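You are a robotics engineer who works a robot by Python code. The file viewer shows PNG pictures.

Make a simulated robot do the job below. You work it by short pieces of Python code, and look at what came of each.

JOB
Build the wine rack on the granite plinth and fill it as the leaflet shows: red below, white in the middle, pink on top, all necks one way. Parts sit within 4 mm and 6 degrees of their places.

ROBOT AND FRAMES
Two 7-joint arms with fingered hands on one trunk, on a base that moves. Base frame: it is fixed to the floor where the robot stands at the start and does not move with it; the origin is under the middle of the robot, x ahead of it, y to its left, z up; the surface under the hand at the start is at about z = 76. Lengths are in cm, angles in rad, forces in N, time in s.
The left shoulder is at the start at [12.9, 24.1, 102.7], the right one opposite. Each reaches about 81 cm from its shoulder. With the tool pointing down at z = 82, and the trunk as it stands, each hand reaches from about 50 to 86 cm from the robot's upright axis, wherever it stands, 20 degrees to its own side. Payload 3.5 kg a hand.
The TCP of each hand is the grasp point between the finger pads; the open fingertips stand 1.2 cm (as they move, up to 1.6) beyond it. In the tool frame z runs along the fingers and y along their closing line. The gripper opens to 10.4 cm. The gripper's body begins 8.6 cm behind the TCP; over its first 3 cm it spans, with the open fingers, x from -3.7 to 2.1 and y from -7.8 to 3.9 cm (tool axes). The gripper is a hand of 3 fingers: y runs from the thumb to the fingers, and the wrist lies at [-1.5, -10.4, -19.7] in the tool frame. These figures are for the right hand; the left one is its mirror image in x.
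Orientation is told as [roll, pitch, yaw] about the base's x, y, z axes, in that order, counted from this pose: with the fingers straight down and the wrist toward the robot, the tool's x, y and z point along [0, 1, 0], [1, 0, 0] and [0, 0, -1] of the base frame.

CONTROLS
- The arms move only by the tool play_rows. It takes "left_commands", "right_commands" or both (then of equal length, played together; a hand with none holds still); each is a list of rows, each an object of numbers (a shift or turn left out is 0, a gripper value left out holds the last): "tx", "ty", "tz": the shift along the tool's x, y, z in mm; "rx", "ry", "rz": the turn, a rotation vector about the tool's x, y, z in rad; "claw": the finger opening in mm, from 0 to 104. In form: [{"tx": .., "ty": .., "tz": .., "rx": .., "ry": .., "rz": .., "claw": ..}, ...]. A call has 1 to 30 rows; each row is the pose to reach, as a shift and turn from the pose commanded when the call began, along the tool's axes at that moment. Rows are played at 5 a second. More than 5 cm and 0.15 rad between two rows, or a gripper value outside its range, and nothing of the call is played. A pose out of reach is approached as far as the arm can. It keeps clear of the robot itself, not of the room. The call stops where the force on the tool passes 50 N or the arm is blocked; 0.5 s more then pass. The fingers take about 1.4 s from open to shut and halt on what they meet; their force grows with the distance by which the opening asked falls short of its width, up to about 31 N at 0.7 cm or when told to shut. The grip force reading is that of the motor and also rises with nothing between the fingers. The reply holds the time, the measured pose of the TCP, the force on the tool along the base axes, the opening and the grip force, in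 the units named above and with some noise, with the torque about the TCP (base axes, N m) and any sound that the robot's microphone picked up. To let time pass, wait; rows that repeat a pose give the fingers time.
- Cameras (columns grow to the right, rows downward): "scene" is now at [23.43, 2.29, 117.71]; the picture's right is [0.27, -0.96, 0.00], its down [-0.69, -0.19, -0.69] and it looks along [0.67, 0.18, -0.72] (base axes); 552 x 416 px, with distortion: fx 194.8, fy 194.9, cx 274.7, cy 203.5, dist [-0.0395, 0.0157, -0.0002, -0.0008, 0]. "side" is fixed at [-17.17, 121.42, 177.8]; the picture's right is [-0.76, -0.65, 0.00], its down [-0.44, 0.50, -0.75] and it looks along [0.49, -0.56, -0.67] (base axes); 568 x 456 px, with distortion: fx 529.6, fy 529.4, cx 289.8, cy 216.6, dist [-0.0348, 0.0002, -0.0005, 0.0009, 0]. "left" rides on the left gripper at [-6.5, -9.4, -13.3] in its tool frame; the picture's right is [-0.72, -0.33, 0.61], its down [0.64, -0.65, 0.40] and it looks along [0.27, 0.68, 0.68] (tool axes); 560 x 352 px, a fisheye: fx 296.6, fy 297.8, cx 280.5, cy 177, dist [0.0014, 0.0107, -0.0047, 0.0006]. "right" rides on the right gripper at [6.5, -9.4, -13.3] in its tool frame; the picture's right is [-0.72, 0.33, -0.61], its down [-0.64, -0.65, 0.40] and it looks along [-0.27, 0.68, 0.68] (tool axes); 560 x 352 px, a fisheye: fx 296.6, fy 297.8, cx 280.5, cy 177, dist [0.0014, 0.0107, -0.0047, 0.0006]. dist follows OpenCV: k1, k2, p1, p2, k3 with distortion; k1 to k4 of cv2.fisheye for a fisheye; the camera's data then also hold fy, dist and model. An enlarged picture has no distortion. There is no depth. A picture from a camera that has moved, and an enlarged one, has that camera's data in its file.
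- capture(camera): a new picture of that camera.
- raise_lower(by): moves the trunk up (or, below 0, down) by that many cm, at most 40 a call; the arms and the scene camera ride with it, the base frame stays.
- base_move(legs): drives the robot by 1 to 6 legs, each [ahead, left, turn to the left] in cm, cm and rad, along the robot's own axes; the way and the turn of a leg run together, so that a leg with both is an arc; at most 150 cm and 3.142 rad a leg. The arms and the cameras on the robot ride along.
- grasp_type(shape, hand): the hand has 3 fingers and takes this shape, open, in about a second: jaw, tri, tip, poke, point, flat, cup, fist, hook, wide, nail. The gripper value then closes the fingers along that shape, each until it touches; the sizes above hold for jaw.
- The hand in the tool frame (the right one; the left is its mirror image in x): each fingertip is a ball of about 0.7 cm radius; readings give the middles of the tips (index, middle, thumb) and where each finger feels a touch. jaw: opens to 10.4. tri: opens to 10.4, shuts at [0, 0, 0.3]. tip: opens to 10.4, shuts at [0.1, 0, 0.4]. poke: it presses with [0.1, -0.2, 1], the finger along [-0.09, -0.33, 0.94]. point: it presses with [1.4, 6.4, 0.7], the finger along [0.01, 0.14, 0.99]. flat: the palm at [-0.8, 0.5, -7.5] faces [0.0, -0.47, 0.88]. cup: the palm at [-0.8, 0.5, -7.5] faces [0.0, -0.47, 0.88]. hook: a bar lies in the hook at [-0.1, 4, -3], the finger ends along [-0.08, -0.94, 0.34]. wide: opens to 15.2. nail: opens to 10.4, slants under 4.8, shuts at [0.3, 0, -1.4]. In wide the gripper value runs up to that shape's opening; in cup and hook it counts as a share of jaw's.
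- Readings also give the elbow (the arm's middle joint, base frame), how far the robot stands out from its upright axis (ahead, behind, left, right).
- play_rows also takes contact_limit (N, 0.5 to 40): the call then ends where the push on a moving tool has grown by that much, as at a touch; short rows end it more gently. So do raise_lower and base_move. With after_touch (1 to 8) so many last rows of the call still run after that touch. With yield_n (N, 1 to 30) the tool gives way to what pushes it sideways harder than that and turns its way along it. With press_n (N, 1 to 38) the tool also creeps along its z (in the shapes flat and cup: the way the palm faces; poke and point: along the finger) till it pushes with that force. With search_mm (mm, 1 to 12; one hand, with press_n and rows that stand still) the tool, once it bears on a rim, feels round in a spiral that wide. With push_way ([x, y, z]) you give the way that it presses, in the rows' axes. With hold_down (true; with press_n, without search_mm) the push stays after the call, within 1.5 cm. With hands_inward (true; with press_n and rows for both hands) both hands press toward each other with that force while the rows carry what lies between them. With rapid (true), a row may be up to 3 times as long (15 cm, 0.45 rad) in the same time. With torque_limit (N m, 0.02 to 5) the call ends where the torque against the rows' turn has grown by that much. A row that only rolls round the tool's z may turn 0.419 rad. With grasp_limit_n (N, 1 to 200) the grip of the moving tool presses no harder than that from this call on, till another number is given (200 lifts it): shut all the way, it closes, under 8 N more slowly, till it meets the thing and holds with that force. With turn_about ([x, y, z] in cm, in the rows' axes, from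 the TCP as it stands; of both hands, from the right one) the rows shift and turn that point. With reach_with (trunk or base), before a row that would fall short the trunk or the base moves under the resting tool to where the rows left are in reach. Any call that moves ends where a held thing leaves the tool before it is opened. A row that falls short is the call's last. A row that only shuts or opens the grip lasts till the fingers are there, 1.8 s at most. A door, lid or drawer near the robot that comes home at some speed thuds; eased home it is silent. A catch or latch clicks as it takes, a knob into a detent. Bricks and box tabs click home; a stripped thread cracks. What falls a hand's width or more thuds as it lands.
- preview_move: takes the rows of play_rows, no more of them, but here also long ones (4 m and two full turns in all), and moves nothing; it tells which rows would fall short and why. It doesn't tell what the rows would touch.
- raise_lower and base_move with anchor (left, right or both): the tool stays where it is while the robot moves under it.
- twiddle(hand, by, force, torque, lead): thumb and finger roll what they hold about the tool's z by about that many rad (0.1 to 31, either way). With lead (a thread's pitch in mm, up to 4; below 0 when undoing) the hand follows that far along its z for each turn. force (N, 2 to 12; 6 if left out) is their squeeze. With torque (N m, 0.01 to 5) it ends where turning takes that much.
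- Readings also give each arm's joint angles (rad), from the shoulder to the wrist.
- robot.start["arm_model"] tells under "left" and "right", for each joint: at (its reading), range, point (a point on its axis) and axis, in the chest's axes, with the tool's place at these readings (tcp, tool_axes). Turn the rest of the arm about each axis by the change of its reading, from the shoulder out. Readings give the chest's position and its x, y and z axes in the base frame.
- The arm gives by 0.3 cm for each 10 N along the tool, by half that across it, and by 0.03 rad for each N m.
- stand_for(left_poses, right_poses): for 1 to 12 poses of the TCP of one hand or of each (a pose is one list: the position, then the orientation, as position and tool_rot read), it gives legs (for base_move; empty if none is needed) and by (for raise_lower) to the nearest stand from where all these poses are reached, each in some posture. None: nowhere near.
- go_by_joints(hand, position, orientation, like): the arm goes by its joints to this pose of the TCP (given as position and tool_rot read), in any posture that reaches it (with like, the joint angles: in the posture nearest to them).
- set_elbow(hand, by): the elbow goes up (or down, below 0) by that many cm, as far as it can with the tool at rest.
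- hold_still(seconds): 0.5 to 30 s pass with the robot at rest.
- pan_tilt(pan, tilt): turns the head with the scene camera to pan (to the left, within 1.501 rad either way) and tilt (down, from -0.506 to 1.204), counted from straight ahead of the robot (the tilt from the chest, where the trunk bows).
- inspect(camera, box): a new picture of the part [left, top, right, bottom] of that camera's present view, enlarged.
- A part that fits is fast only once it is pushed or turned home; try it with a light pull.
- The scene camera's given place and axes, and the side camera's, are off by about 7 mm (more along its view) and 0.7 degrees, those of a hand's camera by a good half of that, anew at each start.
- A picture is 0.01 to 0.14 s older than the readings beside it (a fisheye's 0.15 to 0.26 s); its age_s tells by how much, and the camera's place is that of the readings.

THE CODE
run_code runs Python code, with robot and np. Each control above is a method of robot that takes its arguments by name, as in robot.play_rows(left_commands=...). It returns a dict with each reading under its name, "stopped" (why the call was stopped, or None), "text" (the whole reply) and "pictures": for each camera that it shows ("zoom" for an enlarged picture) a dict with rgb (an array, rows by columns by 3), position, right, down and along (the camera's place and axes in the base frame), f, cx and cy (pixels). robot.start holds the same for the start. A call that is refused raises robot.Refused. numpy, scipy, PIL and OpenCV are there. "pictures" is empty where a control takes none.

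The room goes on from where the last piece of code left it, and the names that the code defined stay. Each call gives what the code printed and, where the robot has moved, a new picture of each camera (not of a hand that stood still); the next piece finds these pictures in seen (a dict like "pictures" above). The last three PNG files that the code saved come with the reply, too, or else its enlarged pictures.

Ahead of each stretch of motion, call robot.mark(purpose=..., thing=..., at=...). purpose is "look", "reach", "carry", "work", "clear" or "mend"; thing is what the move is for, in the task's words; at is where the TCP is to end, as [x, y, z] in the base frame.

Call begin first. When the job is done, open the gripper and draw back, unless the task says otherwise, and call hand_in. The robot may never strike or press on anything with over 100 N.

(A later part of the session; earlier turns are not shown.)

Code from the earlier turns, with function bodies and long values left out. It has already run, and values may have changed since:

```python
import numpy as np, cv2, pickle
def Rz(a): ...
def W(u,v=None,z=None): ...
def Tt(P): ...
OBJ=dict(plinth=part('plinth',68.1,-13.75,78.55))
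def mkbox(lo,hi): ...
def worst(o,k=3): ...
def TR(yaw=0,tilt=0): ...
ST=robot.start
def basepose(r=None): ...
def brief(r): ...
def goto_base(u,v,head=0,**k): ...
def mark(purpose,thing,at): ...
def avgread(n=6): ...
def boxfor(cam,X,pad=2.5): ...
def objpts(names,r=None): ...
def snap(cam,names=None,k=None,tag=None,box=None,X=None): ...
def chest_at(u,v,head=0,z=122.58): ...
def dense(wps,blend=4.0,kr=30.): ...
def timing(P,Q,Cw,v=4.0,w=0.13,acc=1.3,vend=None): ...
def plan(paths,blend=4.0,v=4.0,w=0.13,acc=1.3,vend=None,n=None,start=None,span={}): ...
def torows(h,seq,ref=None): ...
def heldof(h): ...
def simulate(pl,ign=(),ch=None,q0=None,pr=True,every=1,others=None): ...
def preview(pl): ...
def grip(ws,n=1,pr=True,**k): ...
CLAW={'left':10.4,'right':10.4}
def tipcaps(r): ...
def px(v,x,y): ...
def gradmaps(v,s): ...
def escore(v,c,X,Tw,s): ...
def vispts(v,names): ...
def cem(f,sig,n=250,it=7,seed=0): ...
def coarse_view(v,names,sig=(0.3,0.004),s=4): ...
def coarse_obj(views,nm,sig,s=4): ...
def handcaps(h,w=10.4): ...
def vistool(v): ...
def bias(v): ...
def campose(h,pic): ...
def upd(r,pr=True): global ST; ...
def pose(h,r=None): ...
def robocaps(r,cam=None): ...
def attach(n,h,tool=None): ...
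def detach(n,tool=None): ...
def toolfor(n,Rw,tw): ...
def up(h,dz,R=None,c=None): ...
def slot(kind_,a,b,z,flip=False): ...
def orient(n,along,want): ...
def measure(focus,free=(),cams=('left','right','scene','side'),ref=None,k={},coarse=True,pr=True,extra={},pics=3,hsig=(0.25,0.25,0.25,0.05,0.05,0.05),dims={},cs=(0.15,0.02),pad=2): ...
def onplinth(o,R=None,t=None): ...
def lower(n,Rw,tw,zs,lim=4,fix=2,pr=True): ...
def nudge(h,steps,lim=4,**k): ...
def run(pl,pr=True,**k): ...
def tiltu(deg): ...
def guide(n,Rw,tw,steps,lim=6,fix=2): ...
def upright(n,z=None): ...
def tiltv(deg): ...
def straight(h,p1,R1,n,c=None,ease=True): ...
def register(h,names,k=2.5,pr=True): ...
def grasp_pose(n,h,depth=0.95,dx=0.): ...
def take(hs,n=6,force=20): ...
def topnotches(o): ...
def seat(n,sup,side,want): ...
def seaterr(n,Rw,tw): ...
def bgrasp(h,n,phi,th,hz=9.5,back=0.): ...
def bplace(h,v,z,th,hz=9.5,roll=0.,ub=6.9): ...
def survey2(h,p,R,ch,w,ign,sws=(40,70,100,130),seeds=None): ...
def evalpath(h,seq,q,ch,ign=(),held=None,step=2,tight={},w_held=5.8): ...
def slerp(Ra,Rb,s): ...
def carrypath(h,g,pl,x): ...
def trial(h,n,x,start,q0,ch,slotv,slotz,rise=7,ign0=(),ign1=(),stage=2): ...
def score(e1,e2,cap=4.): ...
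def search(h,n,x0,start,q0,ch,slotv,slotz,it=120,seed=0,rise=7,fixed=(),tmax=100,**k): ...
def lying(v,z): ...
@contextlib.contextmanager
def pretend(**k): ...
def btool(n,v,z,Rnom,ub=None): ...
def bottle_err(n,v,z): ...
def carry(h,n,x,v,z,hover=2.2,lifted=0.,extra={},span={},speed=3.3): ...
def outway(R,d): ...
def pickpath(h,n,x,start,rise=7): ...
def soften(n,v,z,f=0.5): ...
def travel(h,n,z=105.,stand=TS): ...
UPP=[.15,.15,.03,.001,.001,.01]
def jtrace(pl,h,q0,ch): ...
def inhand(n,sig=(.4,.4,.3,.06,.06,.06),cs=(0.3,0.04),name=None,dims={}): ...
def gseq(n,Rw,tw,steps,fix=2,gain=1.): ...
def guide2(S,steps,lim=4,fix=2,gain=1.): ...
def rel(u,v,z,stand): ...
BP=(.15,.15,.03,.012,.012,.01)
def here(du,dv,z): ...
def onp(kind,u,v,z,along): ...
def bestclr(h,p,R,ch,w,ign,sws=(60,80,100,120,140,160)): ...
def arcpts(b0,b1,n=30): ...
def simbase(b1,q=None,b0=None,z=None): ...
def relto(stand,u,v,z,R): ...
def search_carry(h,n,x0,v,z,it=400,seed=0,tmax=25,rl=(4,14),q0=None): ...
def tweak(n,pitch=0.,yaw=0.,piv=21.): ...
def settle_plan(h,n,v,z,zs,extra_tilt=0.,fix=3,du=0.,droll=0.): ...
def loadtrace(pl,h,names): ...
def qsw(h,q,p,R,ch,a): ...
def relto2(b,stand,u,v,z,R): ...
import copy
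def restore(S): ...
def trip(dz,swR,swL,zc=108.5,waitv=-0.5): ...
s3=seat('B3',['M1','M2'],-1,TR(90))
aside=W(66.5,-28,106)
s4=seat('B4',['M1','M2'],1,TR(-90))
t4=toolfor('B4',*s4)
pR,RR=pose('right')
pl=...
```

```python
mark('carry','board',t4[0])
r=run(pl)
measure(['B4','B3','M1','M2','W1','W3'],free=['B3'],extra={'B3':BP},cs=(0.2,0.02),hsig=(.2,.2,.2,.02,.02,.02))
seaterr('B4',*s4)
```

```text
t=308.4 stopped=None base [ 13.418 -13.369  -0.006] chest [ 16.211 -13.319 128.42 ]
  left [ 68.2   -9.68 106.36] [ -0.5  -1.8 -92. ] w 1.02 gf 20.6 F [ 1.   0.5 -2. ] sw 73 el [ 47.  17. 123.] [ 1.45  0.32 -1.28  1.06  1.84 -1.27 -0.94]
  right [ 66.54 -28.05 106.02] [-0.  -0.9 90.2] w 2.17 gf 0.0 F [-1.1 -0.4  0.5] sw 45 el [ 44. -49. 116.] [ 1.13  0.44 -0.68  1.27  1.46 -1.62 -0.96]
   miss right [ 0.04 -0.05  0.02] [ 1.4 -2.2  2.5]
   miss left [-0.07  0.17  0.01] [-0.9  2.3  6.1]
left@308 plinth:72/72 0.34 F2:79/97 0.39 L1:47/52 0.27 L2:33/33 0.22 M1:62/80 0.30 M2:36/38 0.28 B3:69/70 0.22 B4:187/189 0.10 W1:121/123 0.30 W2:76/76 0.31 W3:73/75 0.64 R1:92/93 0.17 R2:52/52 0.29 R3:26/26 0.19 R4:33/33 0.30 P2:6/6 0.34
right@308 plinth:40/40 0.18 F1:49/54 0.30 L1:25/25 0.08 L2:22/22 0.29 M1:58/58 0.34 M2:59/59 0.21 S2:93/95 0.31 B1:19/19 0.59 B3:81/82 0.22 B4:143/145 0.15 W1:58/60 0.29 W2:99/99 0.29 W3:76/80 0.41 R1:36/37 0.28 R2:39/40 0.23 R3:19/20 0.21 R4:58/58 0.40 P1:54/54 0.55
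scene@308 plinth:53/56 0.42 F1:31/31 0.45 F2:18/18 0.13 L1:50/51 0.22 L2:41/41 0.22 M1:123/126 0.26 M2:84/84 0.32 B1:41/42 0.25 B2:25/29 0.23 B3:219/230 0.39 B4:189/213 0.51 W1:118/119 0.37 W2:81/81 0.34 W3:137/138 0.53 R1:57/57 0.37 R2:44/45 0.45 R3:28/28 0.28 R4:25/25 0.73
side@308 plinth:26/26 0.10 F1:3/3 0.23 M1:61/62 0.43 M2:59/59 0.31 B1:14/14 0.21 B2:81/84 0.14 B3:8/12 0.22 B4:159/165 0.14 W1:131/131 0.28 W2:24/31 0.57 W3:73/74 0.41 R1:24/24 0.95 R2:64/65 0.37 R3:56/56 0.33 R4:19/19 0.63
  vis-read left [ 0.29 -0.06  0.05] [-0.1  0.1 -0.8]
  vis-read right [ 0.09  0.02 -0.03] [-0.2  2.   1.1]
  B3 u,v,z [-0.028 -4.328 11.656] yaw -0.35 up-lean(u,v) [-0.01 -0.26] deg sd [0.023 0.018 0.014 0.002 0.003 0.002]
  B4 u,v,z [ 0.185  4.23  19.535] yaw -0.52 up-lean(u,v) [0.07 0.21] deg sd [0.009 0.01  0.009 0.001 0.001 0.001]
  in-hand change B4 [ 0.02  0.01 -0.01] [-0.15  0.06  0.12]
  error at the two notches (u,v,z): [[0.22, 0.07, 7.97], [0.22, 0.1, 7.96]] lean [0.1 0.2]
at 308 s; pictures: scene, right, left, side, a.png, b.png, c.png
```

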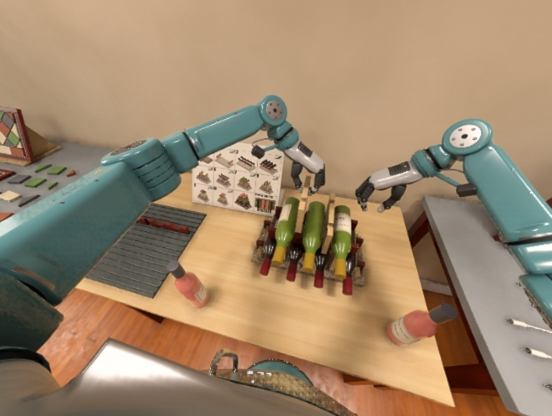

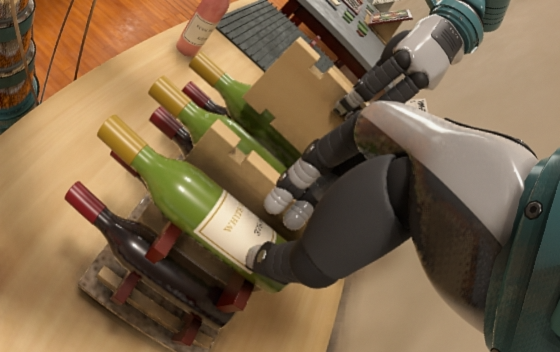

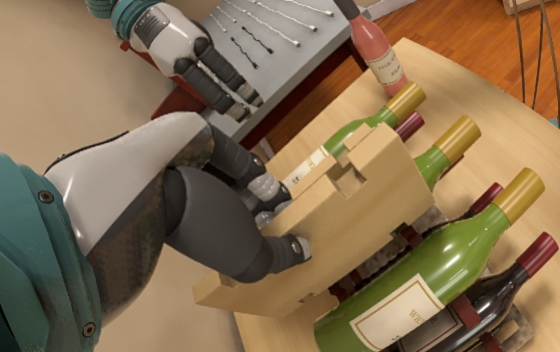

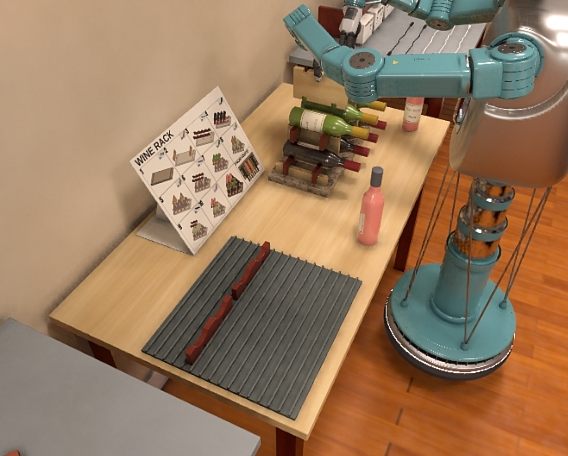

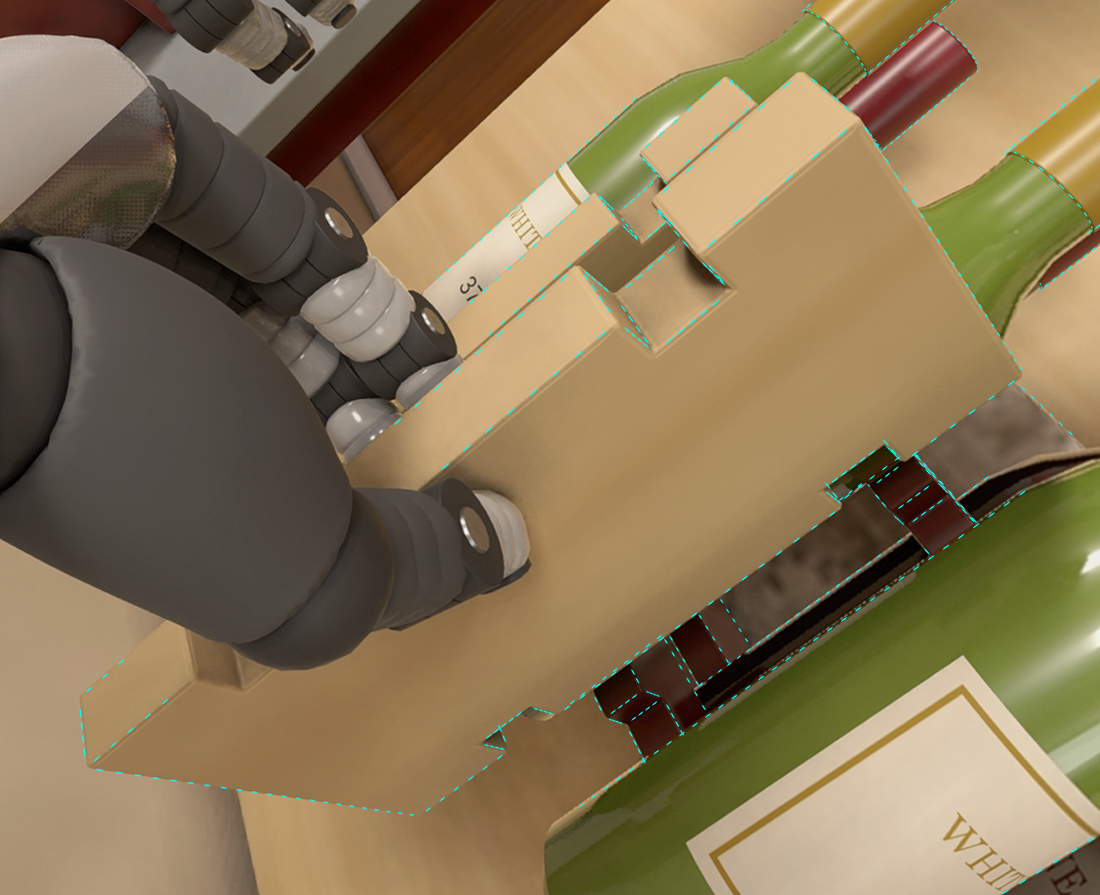

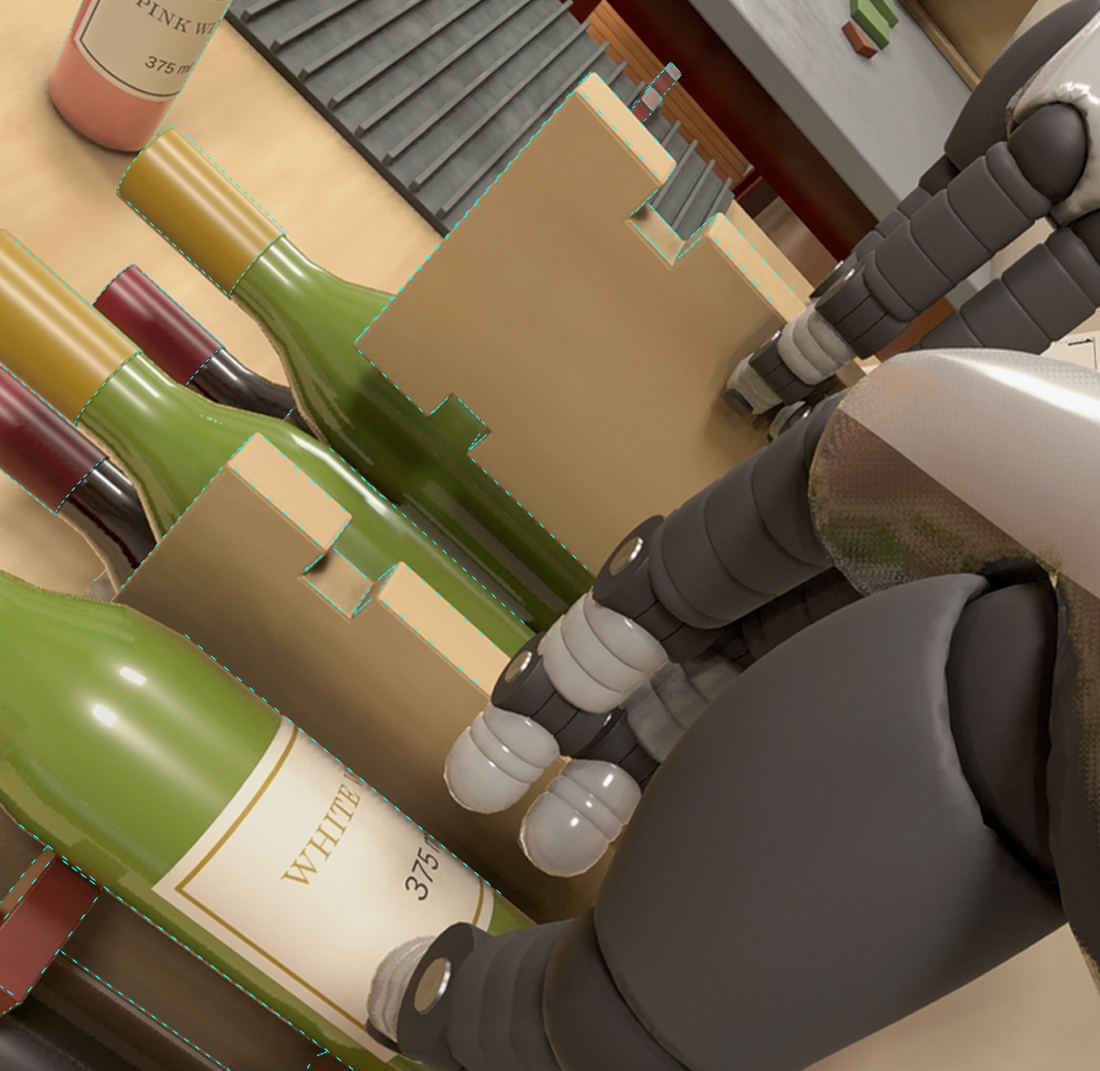

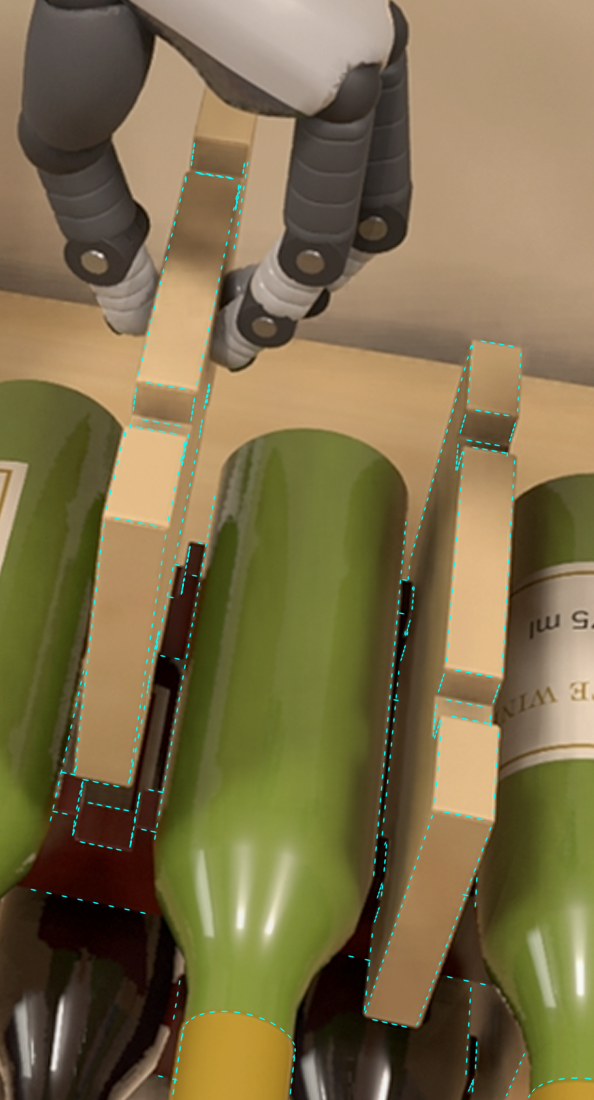

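```python
s4=(Rz(np.radians(0.25))@s4[0],s4[1]+W(0,0.02,0))
guide2({'B4':s4},[7.3,6.5,5.5,4.5,3.7,3.2,2.95,2.9],fix=3)
measure(['B4','M1','M2','W1','W3'],cs=(0.2,0.02),hsig=(.2,.2,.2,.02,.02,.02),pics=1)
seaterr('B4',*s4)
```

```text
t=311.0 stopped=
   B4 F [ 0.5  0.3 -1.3] M [-0.01  0.01  0.  ] | by readings u,v,z [-0.286  4.136 14.464] yaw -0.43 up-lean(u,v) [0.01 0.22] deg
left@311 plinth:55/56 0.20 F2:67/85 0.19 L1:37/42 0.12 L2:13/13 0.18 M1:35/53 0.26 M2:5/5 0.38 B3:86/86 0.23 B4:187/187 0.16 W1:119/119 0.33 W2:51/51 0.33 W3:55/66 0.35 R1:88/88 0.23 R2:25/26 0.06 R3:29/29 0.19 R4:60/60 0.17
right@311 plinth:41/41 0.15 F1:47/53 0.21 L1:23/23 0.09 L2:22/22 0.33 M1:54/54 0.32 M2:59/59 0.21 S1:154/160 0.30 S2:56/60 0.33 B1:20/20 0.64 B3:81/82 0.19 B4:81/85 0.17 W1:58/60 0.37 W2:100/100 0.29 W3:77/80 0.37 R1:36/37 0.24 R2:39/40 0.17 R3:18/19 0.21 R4:58/58 0.37 P1:7/7 0.73
scene@311 plinth:53/54 0.45 F1:31/31 0.56 F2:19/19 0.12 L1:46/47 0.34 L2:41/41 0.11 M1:88/93 0.26 M2:82/84 0.27 B1:40/41 0.35 B2:24/29 0.20 B3:227/230 0.39 B4:174/196 0.54 W1:136/136 0.35 W2:80/80 0.38 W3:132/134 0.49 R1:58/58 0.47 R2:43/44 0.45 R3:26/26 0.25 R4:25/25 0.66
side@311 plinth:26/26 0.10 F1:3/3 0.34 M1:62/62 0.47 M2:58/59 0.34 B1:11/14 0.24 B2:84/84 0.13 B3:17/17 0.26 B4:95/98 0.47 W1:130/131 0.27 W2:7/9 0.59 W3:73/73 0.39 R1:24/24 0.92 R2:64/65 0.38 R3:55/56 0.36 R4:19/19 0.64
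  vis-read left [ 0.25 -0.05  0.09] [-1.5  0.  -0.4]
  vis-read right [ 0.09  0.01 -0.05] [-0.4  1.7  0.9]
  B4 u,v,z [-0.035  4.05  14.479] yaw -0.37 up-lean(u,v) [0.01 0.22] deg sd [0.01  0.011 0.013 0.001 0.001 0.001]
  in-hand change B4 [0.   0.02 0.07] [ 0.09  0.   -0.09]
  error at the two notches (u,v,z): [[-0.0, -0.12, 2.91], [-0.0, -0.11, 2.9]] lean [0.  0.2]
at 311 s; pictures: scene, left, side, a.png
```

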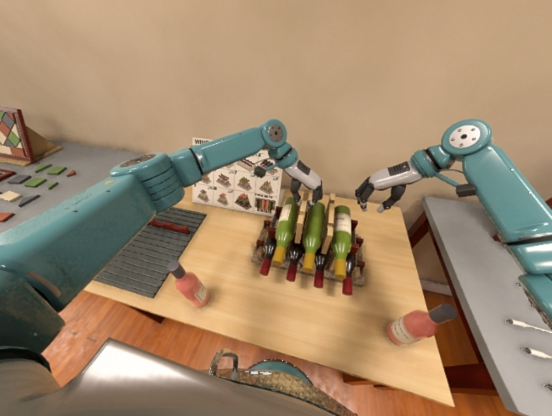

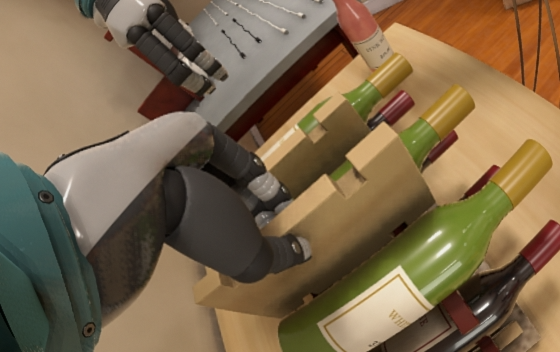

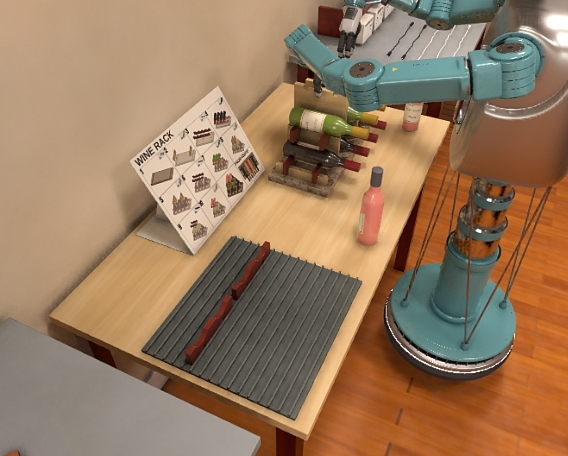

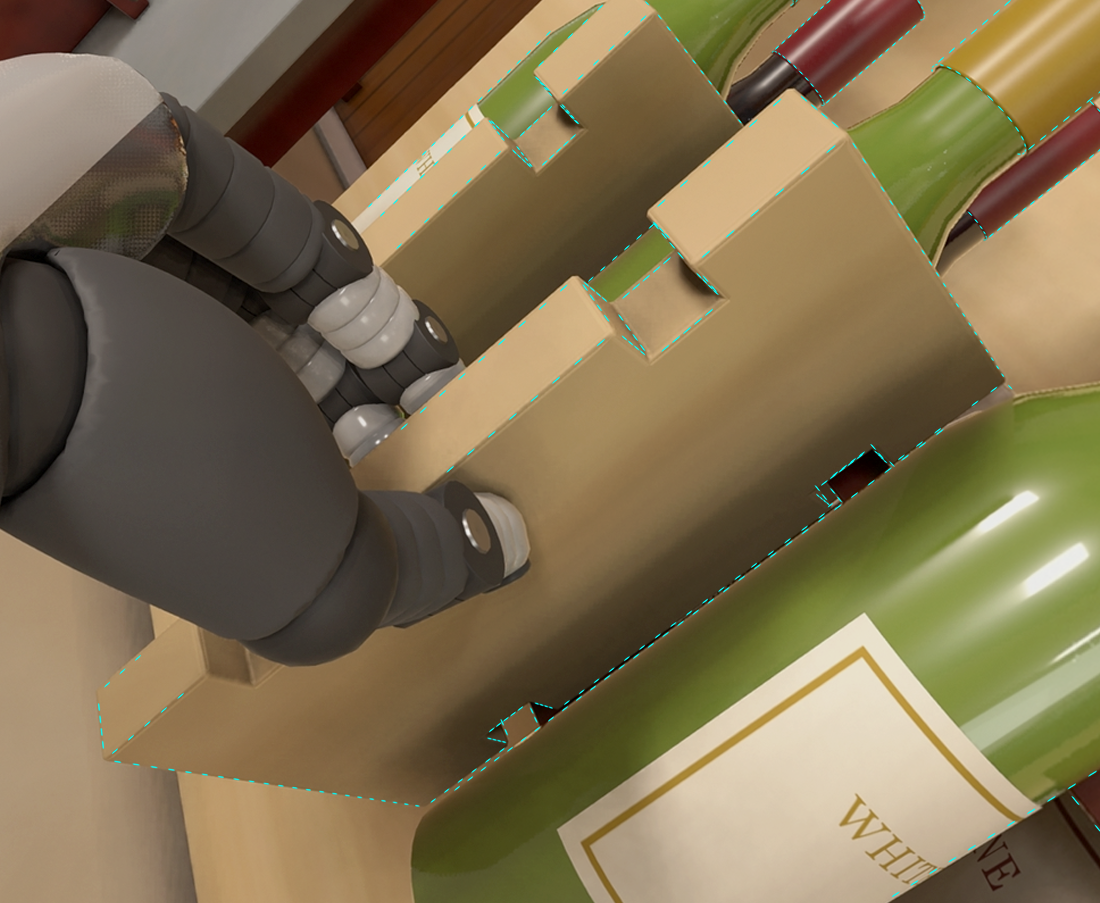

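```python
r=guide2({'B4':s4},[2.55,2.2,1.9,1.65,1.5,1.48],gain=0.8)
measure(['B4','M1','M2','W1','W3'],cs=(0.2,0.02),hsig=(.2,.2,.2,.02,.02,.02),pics=0,pr=False)
seaterr('B4',*s4)
o=OBJ['B4'];p,R=pose('left');e=Tt(p+R@o['t']-s4[1]);print(e)
if not r['stopped'] and abs(e[0])<0.2 and abs(e[1])<0.15 and e[2]<1.75:
    guide2({'B4':s4},[1.4,1.22,1.0,0.75,0.5,0.3,0.15,0.08,0.03],gain=0.7)
    measure(['B4','M1','M2','W1','W3'],cs=(0.2,0.02),hsig=(.2,.2,.2,.02,.02,.02),pics=3)
    seaterr('B4',*s4)
```

```text
t=312.4 stopped=
   B4 F [-0.8 -0.3 -2.4] M [-0.01  0.   -0.01] | by readings u,v,z [-0.26   4.298 13.094] yaw -0.44 up-lean(u,v) [-0.31 -0.44] deg
  error at the two notches (u,v,z): [[0.07, 0.02, 1.54], [0.07, 0.05, 1.59]] lean [-0.3  0.1]
[0.066 0.035 1.563]
t=313.9 stopped=stopped in row 4 (left hand): the force on the tool changed 
   B4 F [ 1.5  0.2 -1.3] M [0.02 0.   0.04] | by readings u,v,z [-0.303  4.061 12.826] yaw -0.87 up-lean(u,v) [0.06 0.17] deg
left@314 plinth:56/57 0.18 F2:68/85 0.22 L1:37/42 0.15 L2:9/9 0.17 M1:28/46 0.26 M2:4/4 0.29 B3:84/85 0.27 B4:121/121 0.19 W1:120/120 0.40 W2:45/56 0.31 W3:73/76 0.28 R1:86/86 0.21 R2:20/20 0.09 R3:31/31 0.30 R4:56/56 0.13
right@314 plinth:40/40 0.13 F1:46/53 0.32 L1:22/22 0.08 L2:22/22 0.34 M1:54/54 0.30 M2:59/59 0.24 S1:154/160 0.27 S2:52/56 0.34 B1:20/20 0.57 B3:82/82 0.20 B4:77/81 0.28 W1:61/64 0.41 W2:99/99 0.31 W3:78/80 0.35 R1:36/37 0.27 R2:39/40 0.15 R3:18/19 0.19 R4:58/58 0.36 P1:7/7 0.75
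scene@314 plinth:52/54 0.43 F1:31/31 0.32 F2:19/19 0.08 L1:50/51 0.31 L2:41/41 0.09 M1:93/97 0.29 M2:74/74 0.52 B1:41/42 0.27 B2:24/29 0.33 B3:226/230 0.40 B4:167/188 0.42 W1:130/131 0.45 W2:81/81 0.32 W3:129/130 0.47 R1:59/59 0.44 R2:44/45 0.46 R3:28/28 0.23 R4:25/25 0.69
side@314 plinth:25/26 0.25 F1:3/3 0.43 M1:62/62 0.35 M2:59/59 0.32 B1:11/11 0.11 B2:82/82 0.19 B3:12/12 0.11 B4:98/98 0.17 W1:131/131 0.26 W2:3/4 0.69 W3:62/73 0.61 R1:24/24 0.74 R2:64/65 0.53 R3:53/56 0.45 R4:19/19 0.65
  vis-read left [ 0.27  0.08 -0.05] [-0.4  1.6  1.7]
  vis-read right [ 0.13  0.02 -0.07] [-0.4  1.9  0.8]
  B4 u,v,z [-0.077  4.189 12.816] yaw -0.76 up-lean(u,v) [ 0.42 -0.12] deg sd [0.013 0.016 0.012 0.002 0.002 0.001]
  in-hand change B4 [-0.03 -0.05 -0.04] [ 0.3  -0.29 -0.02]
  error at the two notches (u,v,z): [[-0.04, 0.05, 1.28], [-0.05, -0.0, 1.21]] lean [ 0.4 -0.1]
at 314 s; pictures: scene, left, side, a.png, b.png, c.png
```

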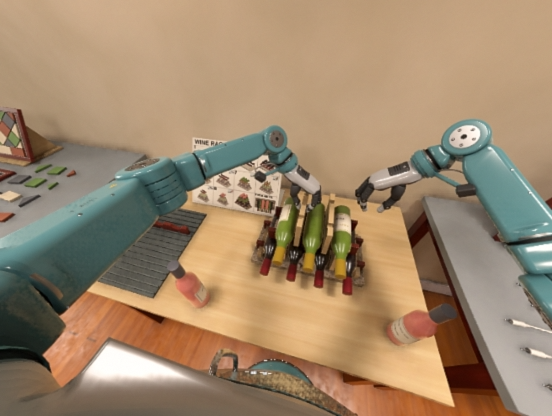

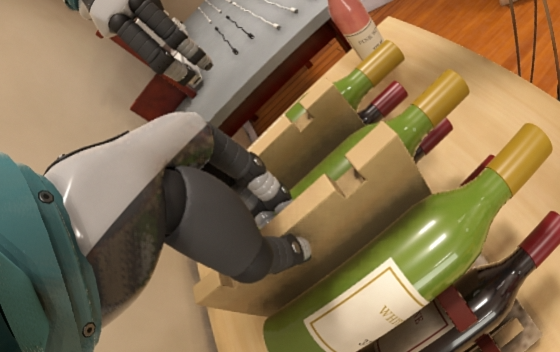

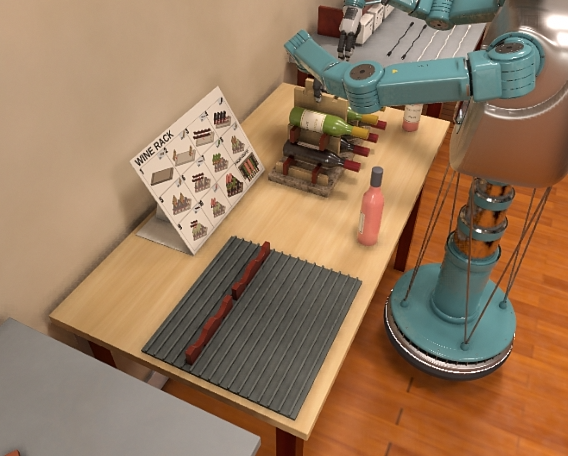

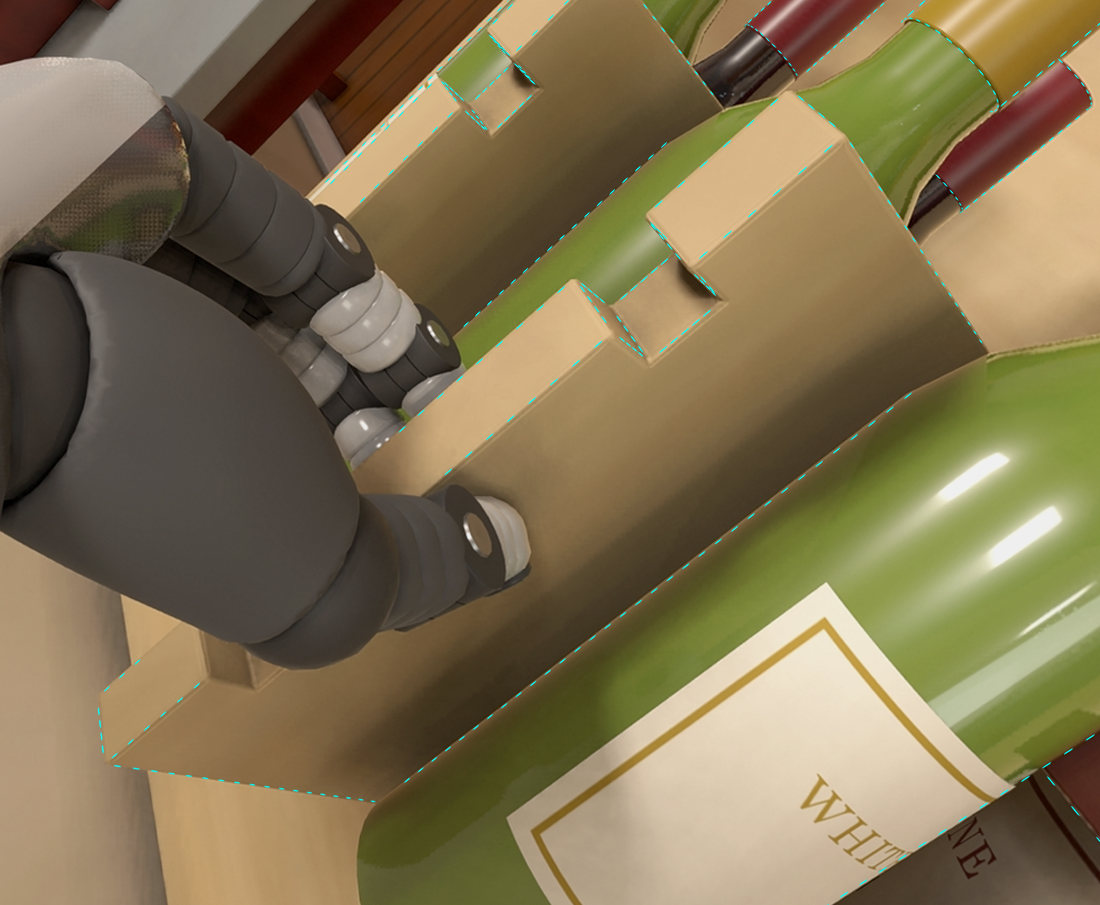

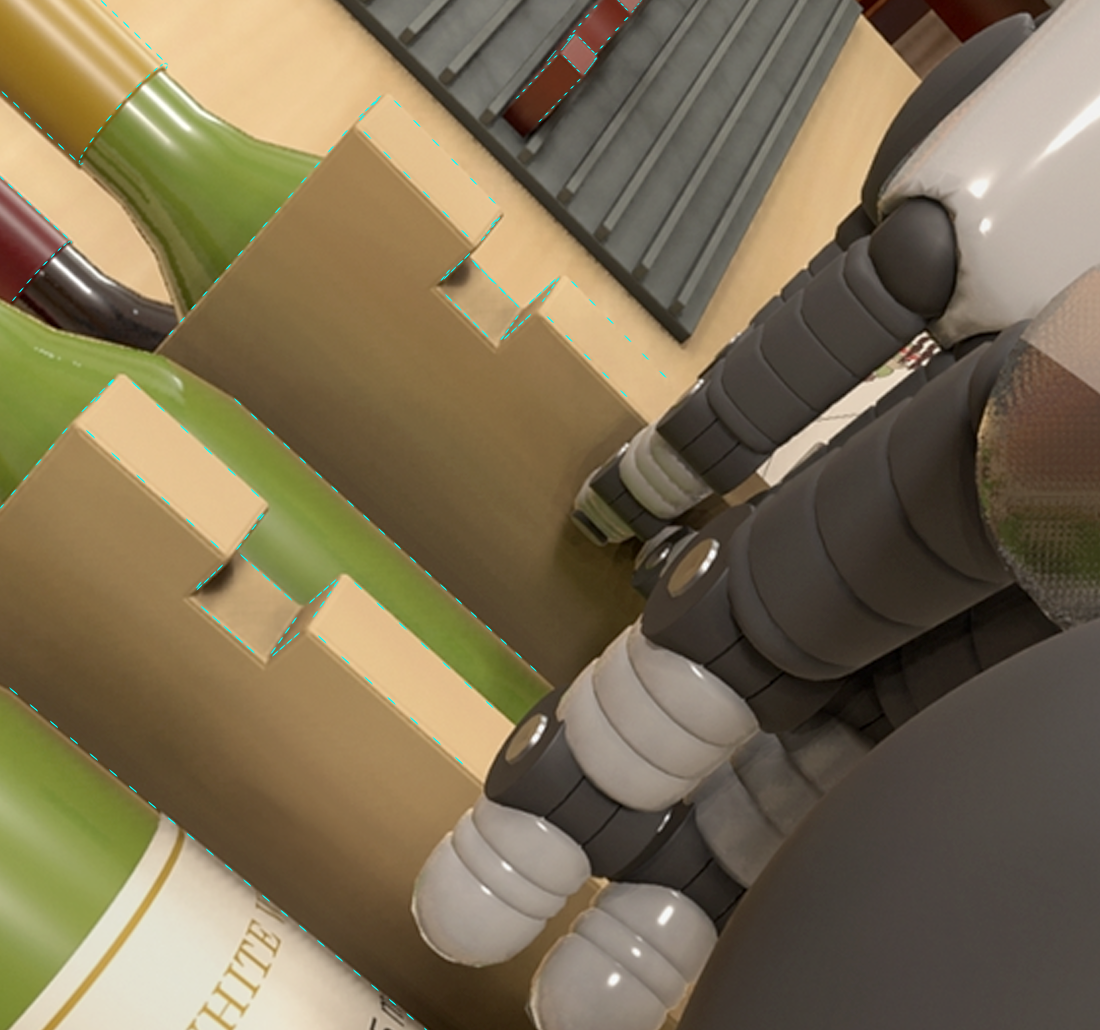

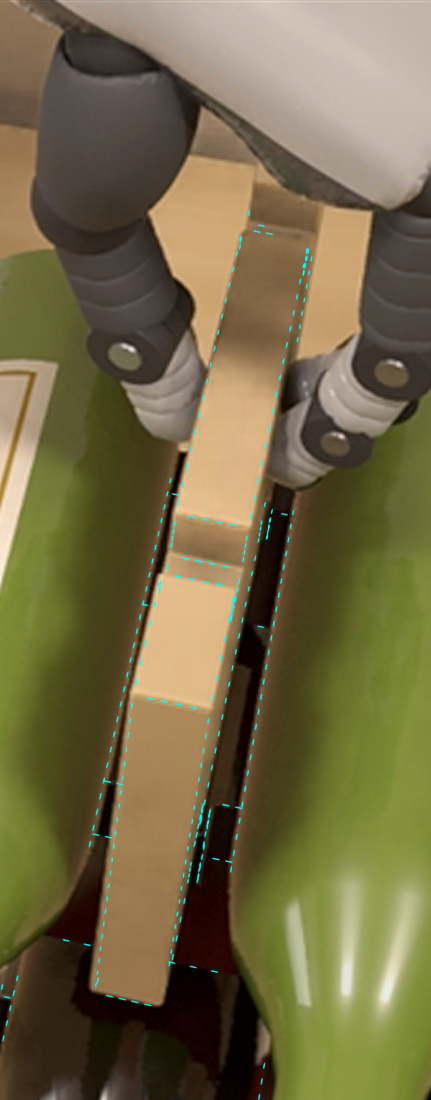

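```python
Fs=[];Ms=[]
for i in range(12):
    rr=robot.capture(camera='side');
    if 'left_contact_force' in rr: Fs.append(Tt(np.array(rr['left_contact_force'])));Ms.append(Tt(np.array(rr['left_moment'])))
print(np.round(Fs,1)[:4],np.mean(Fs,0).round(2),np.mean(Ms,0).round(3))
S0=copy.deepcopy(OBJ)
measure(['B4','M1','M2','B3','W1','W3','W2'],free=['M1','M2','B3'],extra={'M1':UPP,'M2':UPP,'B3':BP},cs=(0.1,0.01),hsig=(.2,.2,.2,.02,.02,.02),pics=3)
s4n=seat('B4',['M1','M2'],1,TR(-90));print(onplinth(OBJ['B4'],*s4n));seaterr('B4',*s4n)
```

```text
numpy/_core/fromnumeric.py:3860: RuntimeWarning: Mean of empty slice.
  return _methods._mean(a, axis=axis, dtype=dtype,
numpy/_core/_methods.py:144: RuntimeWarning: invalid value encountered in scalar divide
  ret = ret.dtype.type(ret / rcount)
[] nan nan
left@314 plinth:56/57 0.12 F2:68/85 0.29 L1:37/42 0.14 L2:10/10 0.12 M1:28/46 0.09 M2:3/4 0.11 B3:85/87 0.19 B4:121/121 0.18 W1:120/120 0.38 W2:66/81 0.32 W3:67/76 0.30 R1:87/87 0.32 R2:20/20 0.08 R3:31/31 0.24 R4:56/56 0.28 P2:32/32 0.93
right@314 plinth:90/90 0.31 F1:91/103 0.35 L1:55/59 0.17 L2:51/52 0.13 M1:57/58 0.13 M2:58/58 0.18 S1:153/160 0.31 S2:56/60 0.39 B1:19/19 0.62 B3:82/83 0.17 B4:78/82 0.28 W1:61/64 0.43 W2:119/119 0.30 W3:79/81 0.35 R1:36/37 0.27 R2:39/40 0.20 R3:25/26 0.32 R4:102/104 0.09 P1:14/14 0.71
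scene@314 plinth:81/81 0.39 F1:49/50 0.30 F2:19/19 0.21 L1:51/51 0.32 L2:41/41 0.27 M1:90/90 0.27 M2:75/75 0.25 B1:41/42 0.32 B2:25/29 0.25 B3:221/229 0.37 B4:161/187 0.38 W1:131/132 0.40 W2:107/109 0.30 W3:129/131 0.55 R1:66/66 0.43 R2:76/77 0.37 R3:43/43 0.35 R4:39/39 0.67
side@314 plinth:25/26 0.19 F1:3/3 0.32 M1:62/62 0.15 M2:62/62 0.20 B1:11/11 0.21 B2:68/72 0.16 B3:17/17 0.09 B4:97/97 0.20 W1:131/131 0.27 W2:14/17 0.93 W3:63/73 0.71 R1:24/24 0.83 R2:65/65 0.31 R3:56/56 0.36 R4:52/58 0.41
  vis-read left [-0.01 -0.   -0.  ] [-0.1  0.2 -0.9]
  vis-read right [-0.02  0.03 -0.01] [-0.2 -0.5  0. ]
  M1 u,v,z [-4.87  -0.097  9.87 ] yaw 0.10 up-lean(u,v) [-0.07 -0.01] deg sd [0.009 0.01  0.017 0.001 0.001 0.001]
  M2 u,v,z [ 4.732 -0.098  9.909] yaw 0.11 up-lean(u,v) [-0.05 -0.13] deg sd [0.013 0.014 0.019 0.001 0.001 0.001]
  B3 u,v,z [-0.057 -4.312 11.651] yaw -0.27 up-lean(u,v) [-0.02 -0.14] deg sd [0.02  0.018 0.013 0.002 0.002 0.001]
  B4 u,v,z [-0.089  4.19  12.816] yaw -0.83 up-lean(u,v) [ 0.41 -0.11] deg sd [0.014 0.016 0.012 0.002 0.002 0.001]
  in-hand change B4 [ 0.   -0.01 -0.  ] [0.01 0.03 0.01]
u,v,z [-0.08   4.155 11.588] yaw -0.04 up-lean(u,v) [0. 0.] deg
  error at the two notches (u,v,z): [[-0.01, 0.1, 1.26], [-0.01, -0.03, 1.19]] lean [ 0.4 -0.1]
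at 314 s; pictures: a.png, b.png, c.png
```

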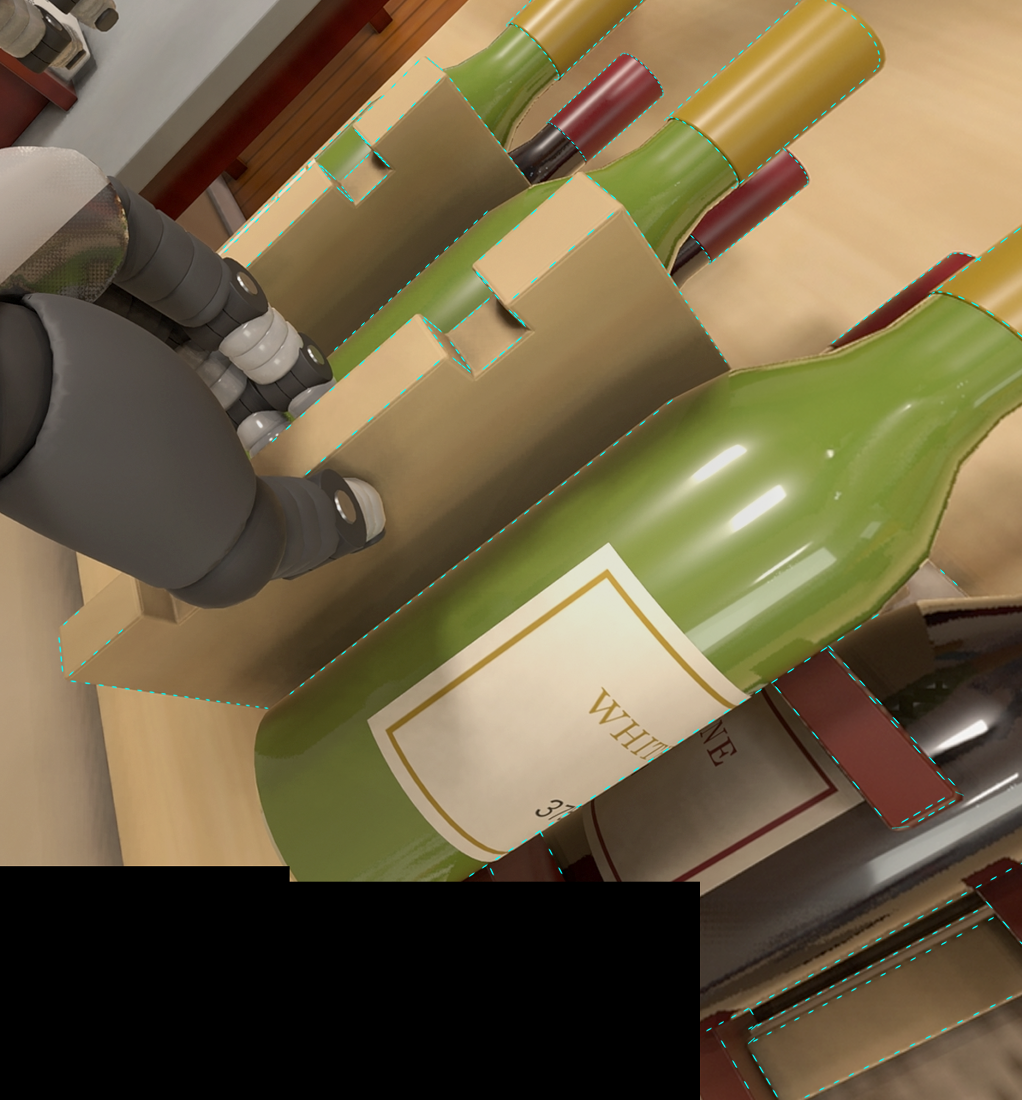

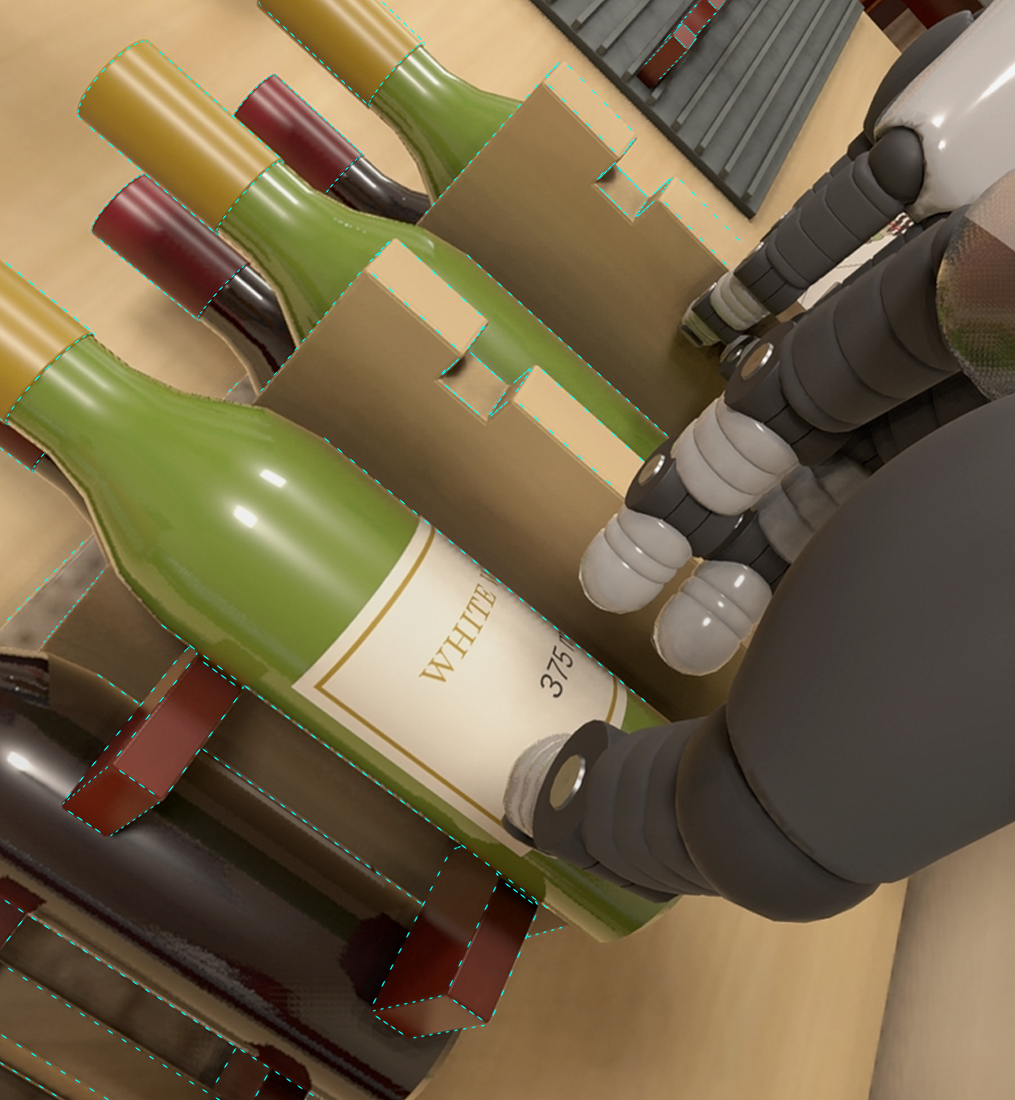

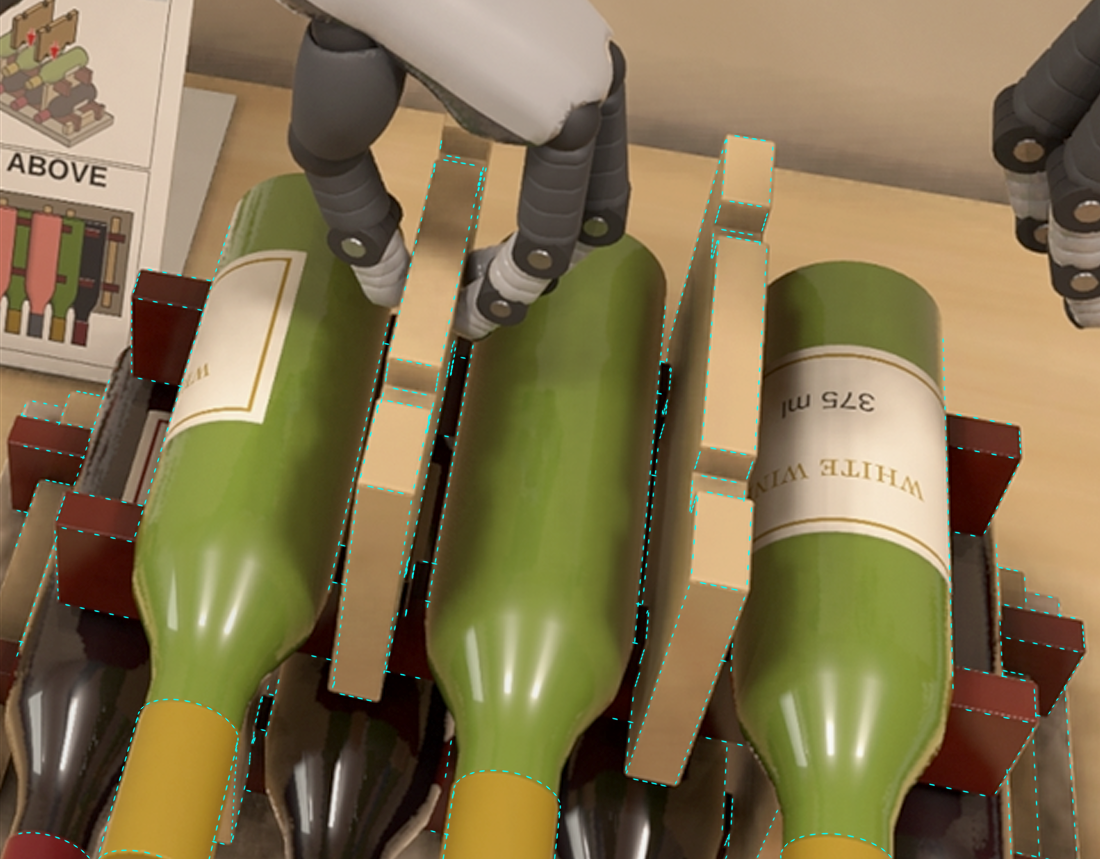

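```python
s4=s4n
guide2({'B4':s4},[1.33,1.3,1.15,0.95,0.72,0.5,0.3,0.15,0.07,0.02],gain=1.0)
measure(['B4','M1','M2','W1','W3'],cs=(0.2,0.02),hsig=(.2,.2,.2,.02,.02,.02),pics=1)
seaterr('B4',*s4)
```

```text
t=316.1 stopped=
   B4 F [ 1.1 -0.2 -1.6] M [-0.    0.02  0.03] | by readings u,v,z [-0.229  4.139 11.764] yaw -0.01 up-lean(u,v) [-0.08  0.13] deg
left@316 plinth:53/54 0.16 F2:64/81 0.14 L1:37/42 0.14 L2:8/8 0.24 M1:28/46 0.14 M2:4/4 0.20 B2:4/5 0.57 B3:83/84 0.17 B4:113/114 0.17 W1:121/121 0.30 W2:45/45 0.24 W3:63/76 0.28 R1:85/85 0.28 R2:18/18 0.08 R3:33/33 0.31 R4:52/52 0.14 P2:4/4 0.54
right@316 plinth:39/40 0.52 F1:41/53 0.34 L1:21/21 0.09 L2:20/20 0.25 M1:57/58 0.16 M2:58/58 0.24 S1:154/160 0.29 S2:44/48 0.36 B1:19/19 0.53 B3:81/82 0.19 B4:71/79 0.22 W1:68/77 0.40 W2:98/98 0.25 W3:79/81 0.34 R1:36/37 0.33 R2:39/40 0.29 R3:18/19 0.32 R4:58/58 0.07 P1:7/7 0.85
scene@316 plinth:55/55 0.34 F1:30/30 0.57 F2:18/18 0.32 L1:51/51 0.31 L2:42/42 0.21 M1:93/95 0.20 M2:65/67 0.23 B1:41/42 0.32 B2:24/29 0.24 B3:219/229 0.33 B4:153/169 0.53 W1:128/129 0.51 W2:77/78 0.33 W3:124/127 0.50 R1:58/58 0.50 R2:44/45 0.44 R3:28/28 0.36 R4:25/25 0.60
side@316 plinth:25/26 0.28 F1:3/3 0.15 M1:62/62 0.21 M2:62/62 0.23 B1:11/11 0.33 B2:70/72 0.22 B3:9/9 0.18 B4:87/88 0.24 W1:131/131 0.26 W3:52/57 0.72 R1:24/24 0.59 R2:66/67 0.30 R3:54/56 0.40 R4:19/19 0.55
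  vis-read left [ 0.11  0.04 -0.06] [-1.2 -1.5  1.5]
  vis-read right [ 0.07  0.06 -0.03] [-0.7  0.7  0.8]
  B4 u,v,z [-0.029  4.061 11.703] yaw 0.17 up-lean(u,v) [-0.64  0.97] deg sd [0.015 0.019 0.013 0.002 0.002 0.001]
  in-hand change B4 [0.08 0.1  0.01] [-0.76  0.5  -0.08]
  error at the two notches (u,v,z): [[0.05, -0.11, 0.06], [0.05, -0.08, 0.17]] lean [-0.6  1. ]
at 316 s; pictures: scene, left, side, a.png
```

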